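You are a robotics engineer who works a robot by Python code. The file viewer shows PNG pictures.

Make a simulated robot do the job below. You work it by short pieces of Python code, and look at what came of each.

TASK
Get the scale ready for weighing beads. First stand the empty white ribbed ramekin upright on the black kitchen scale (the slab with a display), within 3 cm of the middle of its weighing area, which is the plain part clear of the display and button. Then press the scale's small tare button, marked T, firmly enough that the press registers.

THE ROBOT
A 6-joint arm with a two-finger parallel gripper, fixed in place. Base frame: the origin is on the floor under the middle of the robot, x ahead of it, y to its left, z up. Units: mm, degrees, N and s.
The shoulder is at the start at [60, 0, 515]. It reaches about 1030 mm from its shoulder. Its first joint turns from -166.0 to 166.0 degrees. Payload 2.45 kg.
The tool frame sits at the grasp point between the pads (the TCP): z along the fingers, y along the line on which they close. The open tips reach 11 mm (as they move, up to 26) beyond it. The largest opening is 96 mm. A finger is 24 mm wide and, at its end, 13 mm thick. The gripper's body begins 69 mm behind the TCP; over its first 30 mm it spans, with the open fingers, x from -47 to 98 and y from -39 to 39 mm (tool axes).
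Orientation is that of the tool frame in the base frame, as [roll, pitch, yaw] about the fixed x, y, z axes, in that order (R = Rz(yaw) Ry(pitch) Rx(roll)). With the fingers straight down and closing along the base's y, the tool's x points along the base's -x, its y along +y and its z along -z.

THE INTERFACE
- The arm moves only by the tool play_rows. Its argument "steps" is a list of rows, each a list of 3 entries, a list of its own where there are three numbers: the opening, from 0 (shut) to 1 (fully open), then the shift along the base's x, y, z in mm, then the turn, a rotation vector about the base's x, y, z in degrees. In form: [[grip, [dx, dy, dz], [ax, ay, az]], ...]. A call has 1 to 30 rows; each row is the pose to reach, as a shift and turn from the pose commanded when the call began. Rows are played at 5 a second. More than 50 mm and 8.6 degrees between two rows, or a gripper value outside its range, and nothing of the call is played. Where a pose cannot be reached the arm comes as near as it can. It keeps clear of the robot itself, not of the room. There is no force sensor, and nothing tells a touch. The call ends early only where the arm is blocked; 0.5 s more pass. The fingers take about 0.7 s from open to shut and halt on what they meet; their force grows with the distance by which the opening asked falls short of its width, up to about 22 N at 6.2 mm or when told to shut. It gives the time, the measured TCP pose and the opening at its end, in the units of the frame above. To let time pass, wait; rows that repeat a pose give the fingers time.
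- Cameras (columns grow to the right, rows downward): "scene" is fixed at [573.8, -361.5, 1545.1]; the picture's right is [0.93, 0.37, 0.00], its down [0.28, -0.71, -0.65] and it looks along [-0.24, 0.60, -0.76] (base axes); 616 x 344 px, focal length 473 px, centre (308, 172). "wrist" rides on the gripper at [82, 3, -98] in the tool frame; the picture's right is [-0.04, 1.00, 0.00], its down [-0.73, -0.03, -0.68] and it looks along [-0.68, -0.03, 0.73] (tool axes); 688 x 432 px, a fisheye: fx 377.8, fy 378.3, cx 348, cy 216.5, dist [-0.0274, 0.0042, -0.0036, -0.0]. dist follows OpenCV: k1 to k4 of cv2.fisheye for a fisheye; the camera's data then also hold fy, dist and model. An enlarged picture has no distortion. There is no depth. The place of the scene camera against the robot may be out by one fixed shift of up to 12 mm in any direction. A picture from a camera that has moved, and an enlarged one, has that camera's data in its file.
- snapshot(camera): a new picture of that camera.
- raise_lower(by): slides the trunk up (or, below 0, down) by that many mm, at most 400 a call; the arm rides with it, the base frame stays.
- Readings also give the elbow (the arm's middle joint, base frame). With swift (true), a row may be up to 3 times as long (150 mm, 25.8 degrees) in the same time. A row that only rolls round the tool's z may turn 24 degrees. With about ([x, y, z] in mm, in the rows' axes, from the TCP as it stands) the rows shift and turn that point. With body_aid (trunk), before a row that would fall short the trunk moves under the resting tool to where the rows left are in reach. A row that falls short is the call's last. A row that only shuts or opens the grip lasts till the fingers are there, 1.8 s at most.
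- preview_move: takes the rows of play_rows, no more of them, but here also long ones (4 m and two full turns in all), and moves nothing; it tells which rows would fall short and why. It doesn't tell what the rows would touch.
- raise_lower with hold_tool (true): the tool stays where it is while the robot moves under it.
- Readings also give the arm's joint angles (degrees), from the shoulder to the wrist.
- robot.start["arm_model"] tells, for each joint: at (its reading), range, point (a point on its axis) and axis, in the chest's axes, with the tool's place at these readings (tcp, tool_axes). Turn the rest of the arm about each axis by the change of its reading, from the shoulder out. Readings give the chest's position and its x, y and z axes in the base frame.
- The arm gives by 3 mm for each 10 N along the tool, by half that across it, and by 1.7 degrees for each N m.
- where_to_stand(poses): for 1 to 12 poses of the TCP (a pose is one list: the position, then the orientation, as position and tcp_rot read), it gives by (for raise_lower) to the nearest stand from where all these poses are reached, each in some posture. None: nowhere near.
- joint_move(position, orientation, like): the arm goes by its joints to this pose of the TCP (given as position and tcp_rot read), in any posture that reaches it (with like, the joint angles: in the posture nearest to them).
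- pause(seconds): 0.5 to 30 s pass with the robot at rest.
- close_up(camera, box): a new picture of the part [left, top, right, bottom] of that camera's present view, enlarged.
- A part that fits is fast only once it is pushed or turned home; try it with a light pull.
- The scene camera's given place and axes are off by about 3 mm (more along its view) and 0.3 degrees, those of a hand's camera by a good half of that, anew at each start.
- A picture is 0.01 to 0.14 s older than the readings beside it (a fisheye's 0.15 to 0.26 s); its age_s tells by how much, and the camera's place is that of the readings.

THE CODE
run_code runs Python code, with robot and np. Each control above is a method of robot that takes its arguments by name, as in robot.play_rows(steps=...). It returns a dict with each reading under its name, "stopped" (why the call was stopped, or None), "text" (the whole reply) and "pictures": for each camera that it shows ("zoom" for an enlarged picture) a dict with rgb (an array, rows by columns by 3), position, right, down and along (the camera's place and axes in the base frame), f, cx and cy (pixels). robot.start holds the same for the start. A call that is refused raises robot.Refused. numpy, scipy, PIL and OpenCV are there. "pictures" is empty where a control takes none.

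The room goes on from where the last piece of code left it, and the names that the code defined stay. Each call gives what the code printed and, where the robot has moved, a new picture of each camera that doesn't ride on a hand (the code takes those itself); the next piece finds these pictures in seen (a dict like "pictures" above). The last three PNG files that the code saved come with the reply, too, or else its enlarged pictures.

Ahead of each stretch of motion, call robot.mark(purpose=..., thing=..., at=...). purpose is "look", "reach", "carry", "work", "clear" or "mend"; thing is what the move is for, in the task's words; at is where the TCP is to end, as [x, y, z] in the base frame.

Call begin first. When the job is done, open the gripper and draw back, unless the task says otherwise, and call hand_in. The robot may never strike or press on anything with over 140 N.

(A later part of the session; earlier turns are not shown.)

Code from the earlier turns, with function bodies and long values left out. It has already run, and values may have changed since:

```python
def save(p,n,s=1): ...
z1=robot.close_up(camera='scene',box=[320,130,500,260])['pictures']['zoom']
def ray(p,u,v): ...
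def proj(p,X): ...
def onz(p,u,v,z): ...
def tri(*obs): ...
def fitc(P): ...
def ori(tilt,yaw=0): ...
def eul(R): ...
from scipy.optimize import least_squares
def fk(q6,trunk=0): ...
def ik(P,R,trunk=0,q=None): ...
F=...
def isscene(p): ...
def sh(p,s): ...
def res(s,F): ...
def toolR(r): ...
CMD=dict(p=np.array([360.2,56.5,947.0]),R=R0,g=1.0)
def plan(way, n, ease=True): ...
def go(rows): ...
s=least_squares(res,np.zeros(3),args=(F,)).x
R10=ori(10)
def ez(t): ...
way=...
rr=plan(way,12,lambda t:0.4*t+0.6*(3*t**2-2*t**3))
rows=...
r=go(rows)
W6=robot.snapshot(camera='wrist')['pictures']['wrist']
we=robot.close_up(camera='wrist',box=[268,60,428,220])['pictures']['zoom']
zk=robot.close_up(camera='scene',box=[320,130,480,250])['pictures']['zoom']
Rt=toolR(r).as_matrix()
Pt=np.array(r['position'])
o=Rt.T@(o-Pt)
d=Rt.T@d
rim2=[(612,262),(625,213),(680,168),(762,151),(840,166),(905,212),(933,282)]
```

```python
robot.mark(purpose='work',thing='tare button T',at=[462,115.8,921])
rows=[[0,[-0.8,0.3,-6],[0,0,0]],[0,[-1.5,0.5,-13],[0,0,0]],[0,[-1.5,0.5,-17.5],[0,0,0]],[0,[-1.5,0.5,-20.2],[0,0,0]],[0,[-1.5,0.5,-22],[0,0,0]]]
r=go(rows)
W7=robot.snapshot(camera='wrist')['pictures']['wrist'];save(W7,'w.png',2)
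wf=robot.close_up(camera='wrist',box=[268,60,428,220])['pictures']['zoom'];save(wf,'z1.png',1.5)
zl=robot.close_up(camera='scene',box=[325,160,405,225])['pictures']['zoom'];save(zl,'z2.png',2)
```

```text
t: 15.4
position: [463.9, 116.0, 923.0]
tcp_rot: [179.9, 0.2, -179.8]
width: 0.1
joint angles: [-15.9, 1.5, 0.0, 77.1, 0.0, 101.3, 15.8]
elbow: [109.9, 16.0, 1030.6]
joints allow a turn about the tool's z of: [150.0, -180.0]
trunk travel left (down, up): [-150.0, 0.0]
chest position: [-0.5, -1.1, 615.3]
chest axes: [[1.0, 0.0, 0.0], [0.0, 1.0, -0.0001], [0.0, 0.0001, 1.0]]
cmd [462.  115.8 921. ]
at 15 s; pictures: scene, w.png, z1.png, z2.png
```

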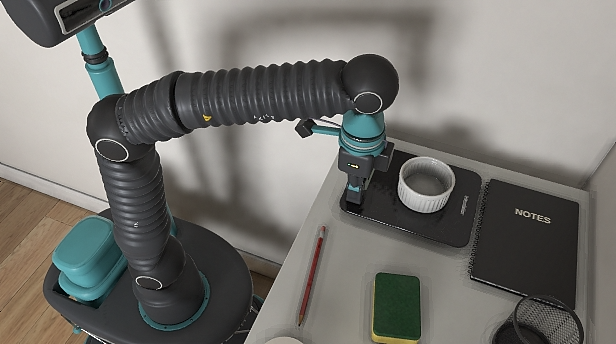

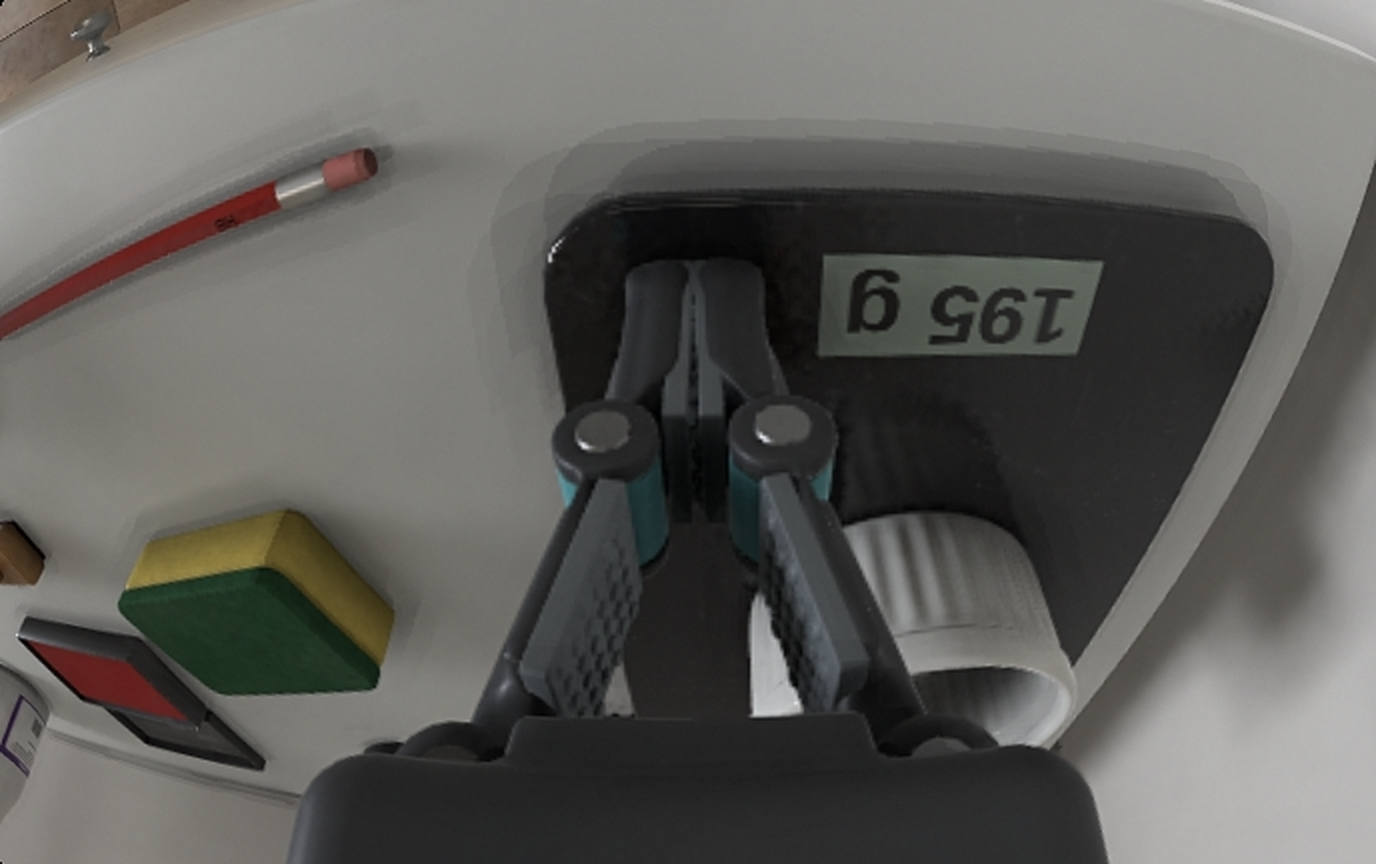

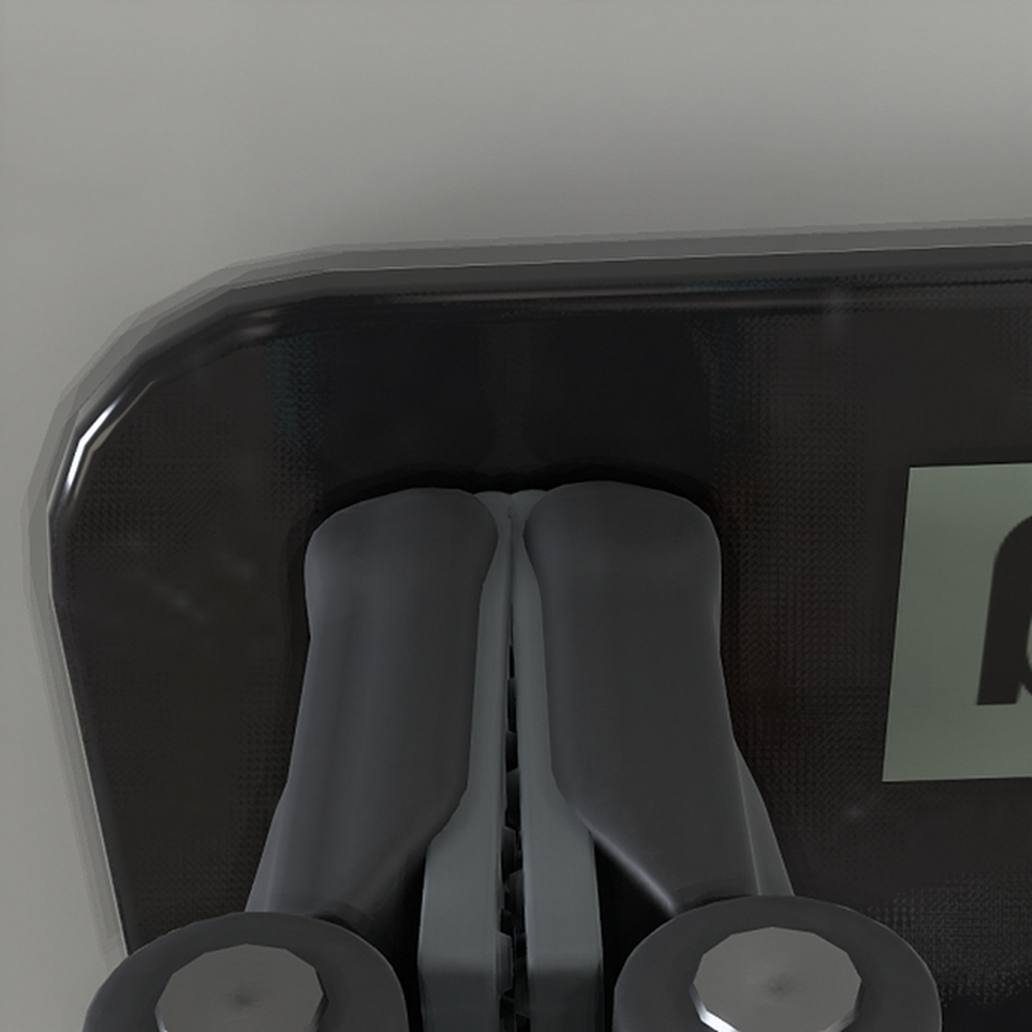

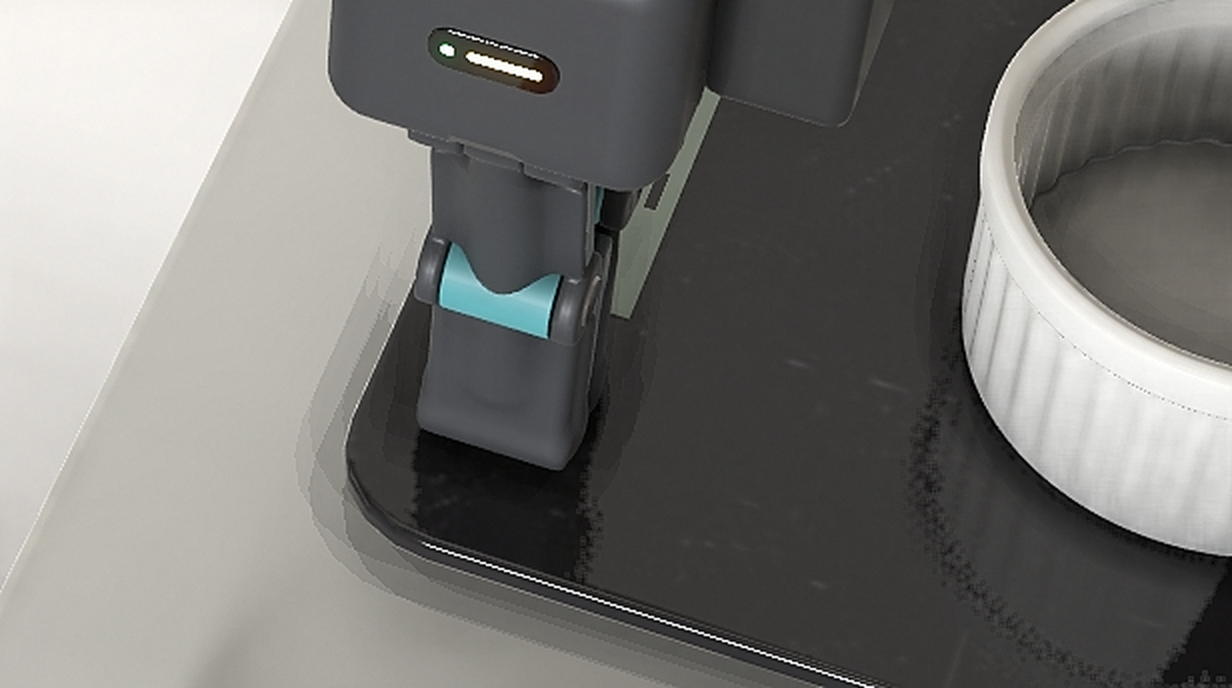

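```python
for p,pts in ((we,[(877,303),(855,608)]),(wf,[(910,467),(883,781)])):
    print(p['position'],[onz(p,u/1.5,v/1.5,898.3).round(2) for u,v in pts])
X=np.array([[452.4,140.1,898.3],[476.3,140.1,898.3],[452.3,200.3,898.3],[476.2,200.3,898.3]])
def corners(W):
    im=W['rgb'].astype(float);g=im[...,1]
    pr=proj(W,X);return pr
def campos(p,pts,Xs):
    def f(t):
        q=dict(p);q['position']=p['position']+t
        return (proj(q,Xs)-np.array(pts)).ravel()
    s_=least_squares(f,np.zeros(3));return (p['position']+s_.x).round(2),s_.fun.round(2)
print(campos(we,np.array([(877,303),(855,608)])/1.5,X[:2]))
print(campos(wf,np.array([(910,467),(883,781)])/1.5,X[:2]))
wg=robot.snapshot(camera='wrist')['pictures']['wrist'];save(wg,'w.png',1)
```

```text
[ 384.5  118.8 1041.2] [array([452.72, 140.34, 898.3 ]), array([476.68, 140.39, 898.3 ])]
[ 384.1  118.3 1021.9] [array([454.41, 139.92, 898.3 ]), array([478.49, 140.01, 898.3 ])]
(array([ 384.3 ,  118.58, 1040.92]), array([ 0.24,  0.02, -0.27, -0.02]))
(array([ 382.59,  118.6 , 1020.99]), array([ 0.45,  0.04, -0.5 , -0.05]))
at 15 s; pictures: w.png
```

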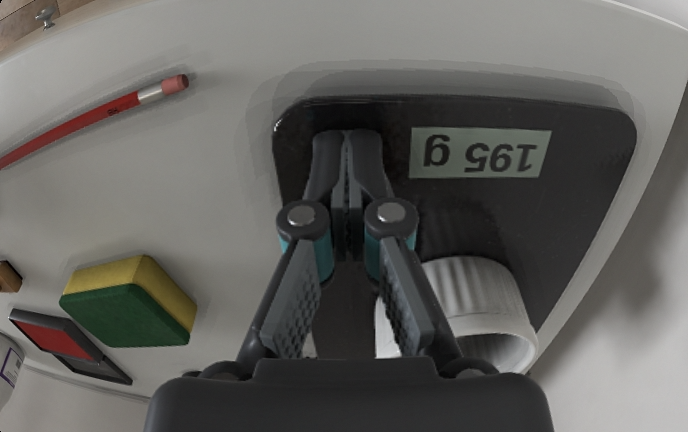

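```python
robot.mark(purpose='work',thing='tare button T',at=[462,115.8,918.5])
r=go([[0,[0,0,-2.5],[0,0,0]]])
W8=robot.snapshot(camera='wrist')['pictures']['wrist'];save(W8,'w.png',2)
wh=robot.close_up(camera='wrist',box=[268,60,428,220])['pictures']['zoom'];save(wh,'z1.png',1.5)
```

```text
t: 15.7
position: [463.9, 116.0, 922.8]
tcp_rot: [179.9, 0.3, -179.8]
width: 0.1
joint angles: [-15.9, 1.4, 0.0, 77.2, 0.0, 101.1, 15.8]
elbow: [108.4, 14.5, 1030.0]
joints allow a turn about the tool's z of: [150.0, -180.0]
trunk travel left (down, up): [-150.0, 0.0]
chest position: [-0.6, -1.2, 615.4]
chest axes: [[1.0, 0.0, 0.0002], [0.0, 1.0, 0.0], [-0.0002, 0.0, 1.0]]
cmd [462.  115.8 918.5]
at 16 s; pictures: scene, w.png, z1.png
```

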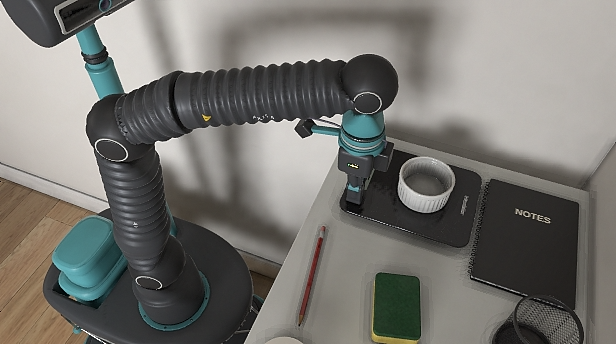

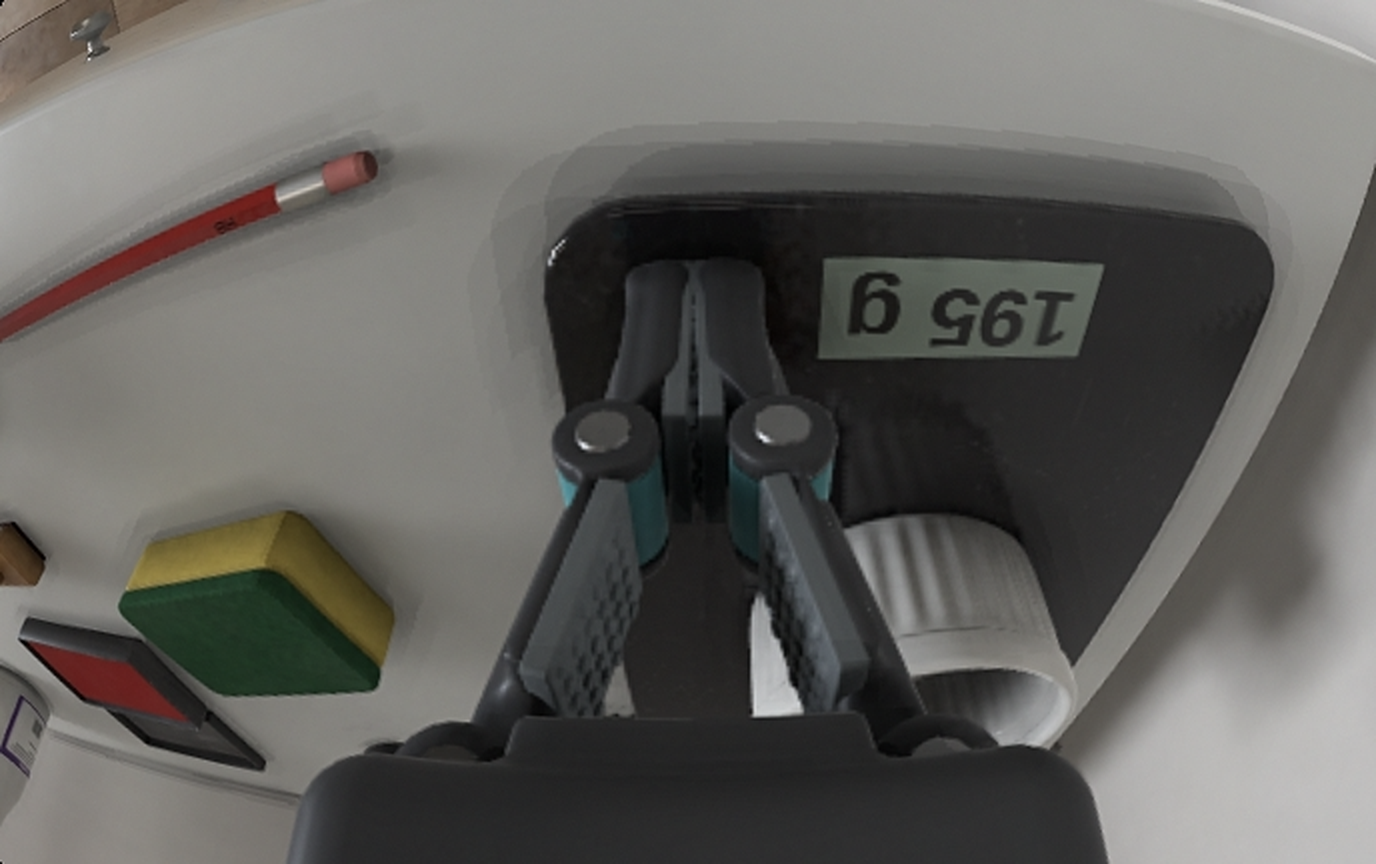

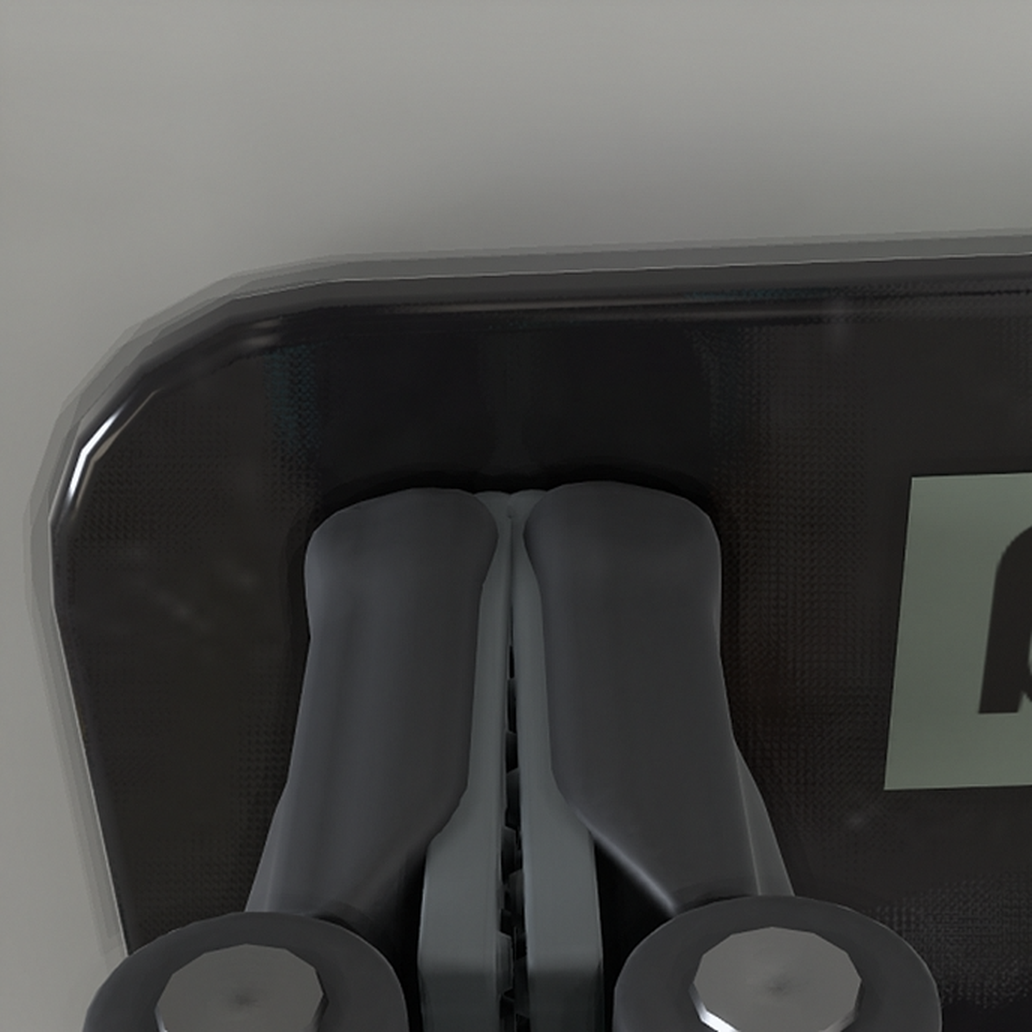

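```python
robot.mark(purpose='clear',thing='tare button T',at=[462,115.8,953])
r=go([[0,[0,0,6],[0,0,0]],[0,[0,0,20],[0,0,0]],[0,[0,0,34.5],[0,0,0]]])
W9=robot.snapshot(camera='wrist')['pictures']['wrist'];save(W9,'w.png',2)
```

```text
t: 16.7
position: [462.8, 114.3, 953.6]
tcp_rot: [180.0, 0.0, -179.9]
width: 0.1
joint angles: [-15.9, 3.1, 0.0, 70.4, 0.1, 106.5, 15.8]
elbow: [119.8, 16.4, 1029.2]
joints allow a turn about the tool's z of: [150.0, -180.0]
trunk travel left (down, up): [-150.0, 0.0]
chest position: [-0.5, -1.1, 615.2]
chest axes: [[1.0, 0.0, -0.0001], [0.0, 1.0, -0.0001], [0.0001, 0.0001, 1.0]]
cmd [462.  115.8 953. ]
at 17 s; pictures: scene, w.png
```

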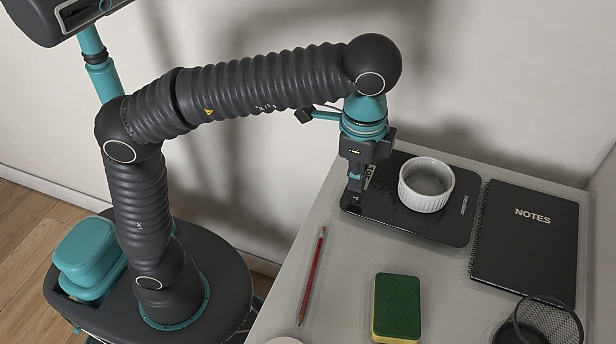

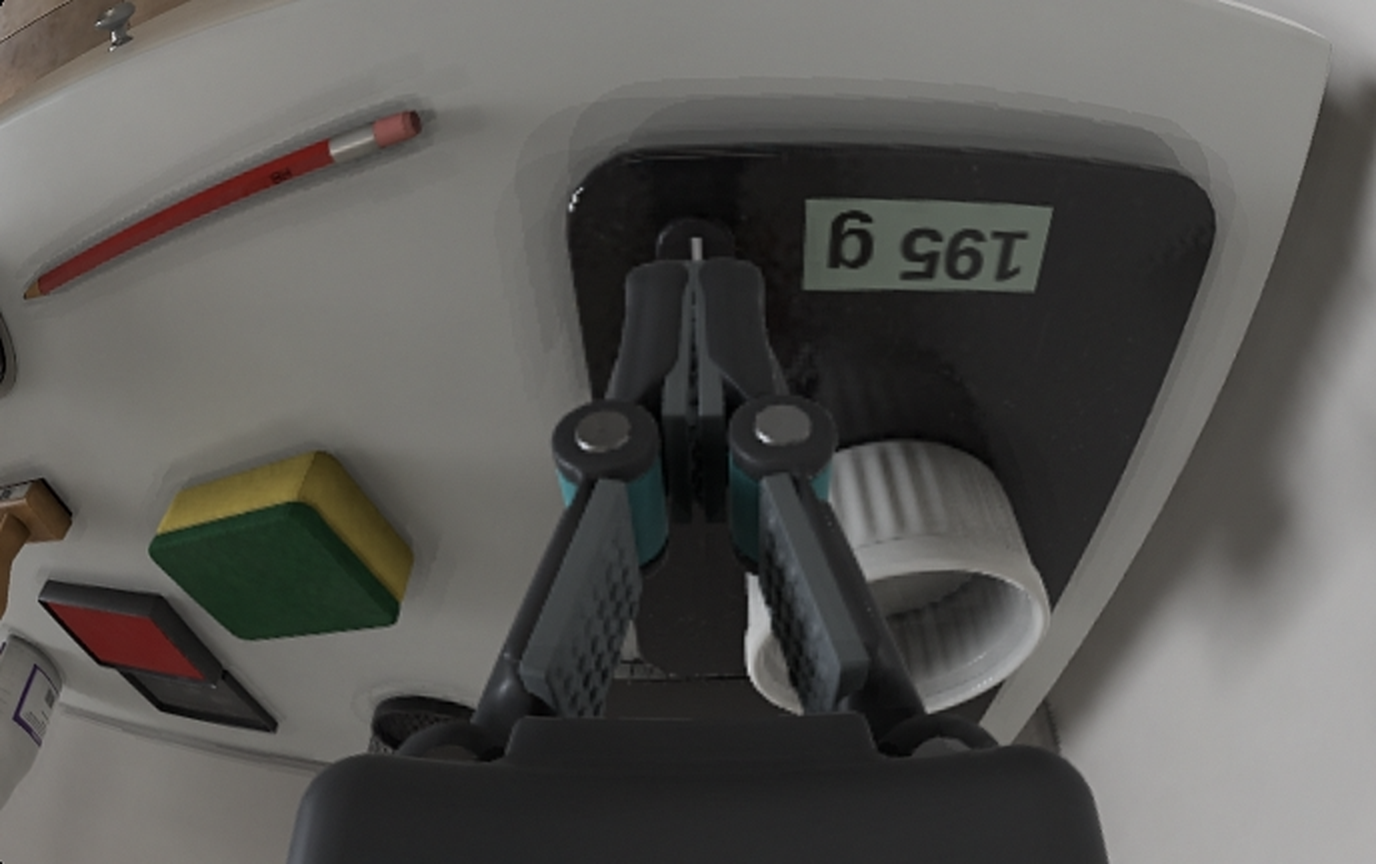

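```python
r=robot.pause(seconds=1.0);print(r['t'])
W10=robot.snapshot(camera='wrist')['pictures']['wrist'];save(W10,'w.png',2)
```

```text
17.7
at 18 s; pictures: scene, w.png
```

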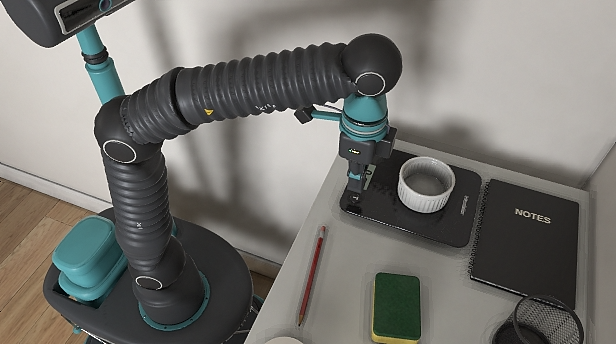

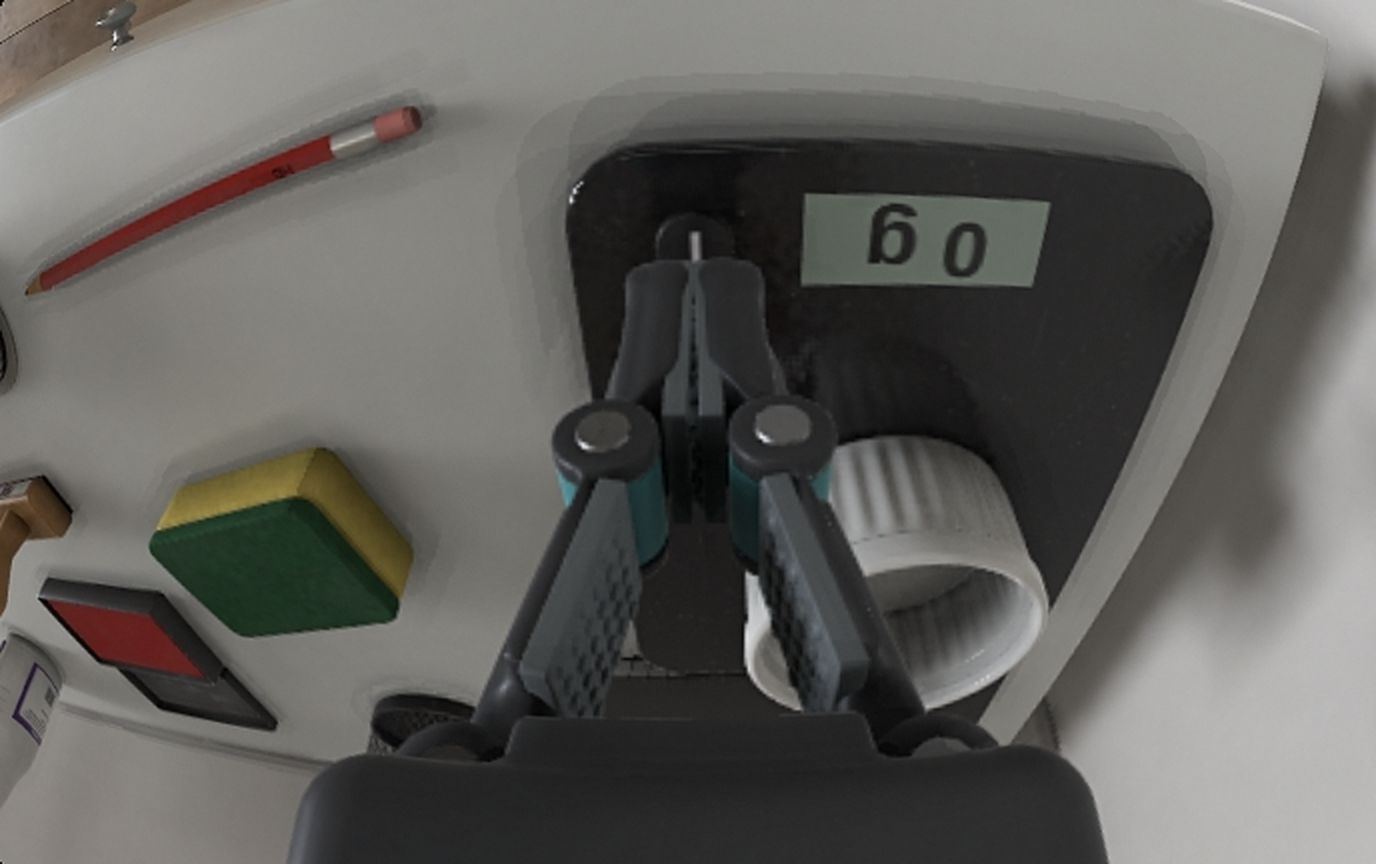

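```python
rows=plan([([440,105,975],ori(0),0.7),([385,85,990],ori(0),1.0)],5)
print(robot.preview_move(steps=rows)['text'])
robot.mark(purpose='clear',thing='kitchen scale',at=[385,85,990])
r=go(rows)
zm=robot.close_up(camera='scene',box=[320,130,480,250])['pictures']['zoom'];save(zm,'z2.png',2)
W11=robot.snapshot(camera='wrist')['pictures']['wrist'];save(W11,'w.png',2)
```

```text
every row is in reach
t: 19.1
position: [386.2, 85.1, 990.9]
tcp_rot: [-179.9, -0.1, -179.9]
width: 95.6
joint angles: [-14.5, -6.0, 0.0, 74.0, 0.0, 112.0, 14.4]
elbow: [57.7, -0.3, 1032.5]
joints allow a turn about the tool's z of: [150.0, -180.0]
trunk travel left (down, up): [-150.0, 0.0]
chest position: [-0.5, -1.1, 615.2]
chest axes: [[1.0, 0.0, -0.0001], [0.0, 1.0, -0.0001], [0.0001, 0.0001, 1.0]]
cmd [385.  85. 990.]
at 19 s; pictures: scene, z2.png, w.png
```

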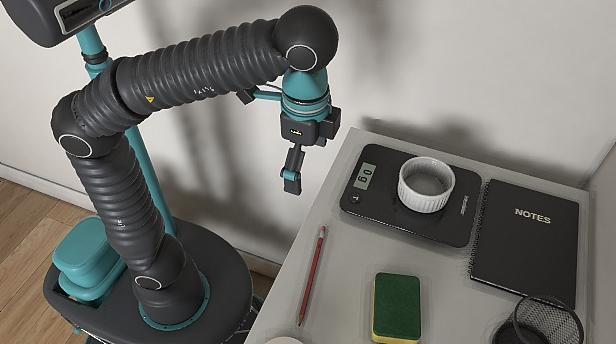

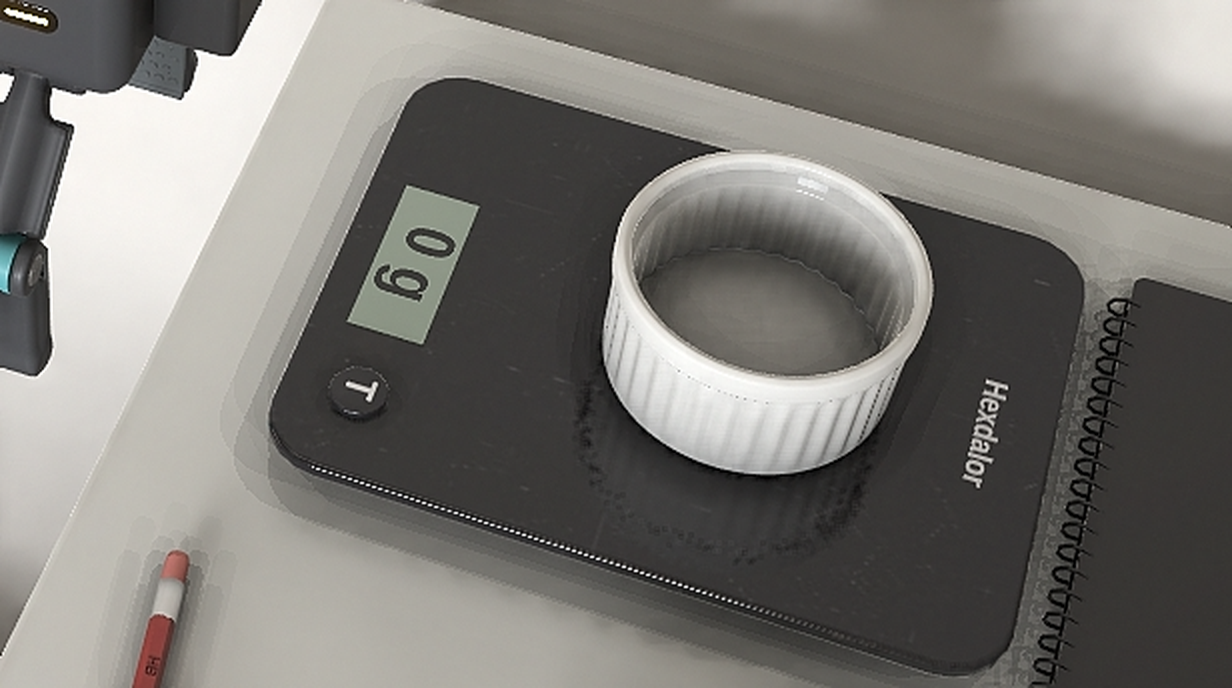

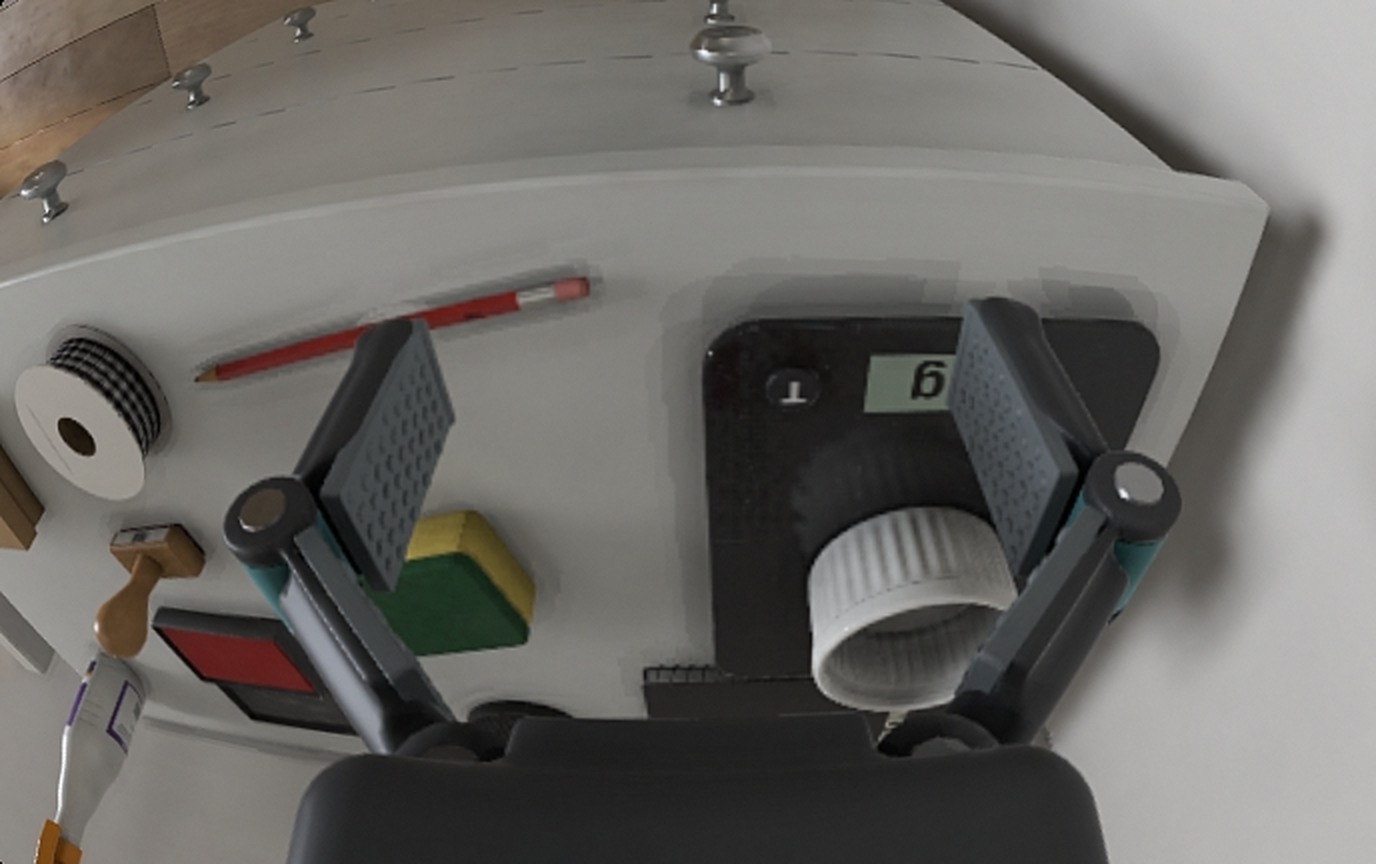

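Request:
hand_in()

```text
Handed in.
```

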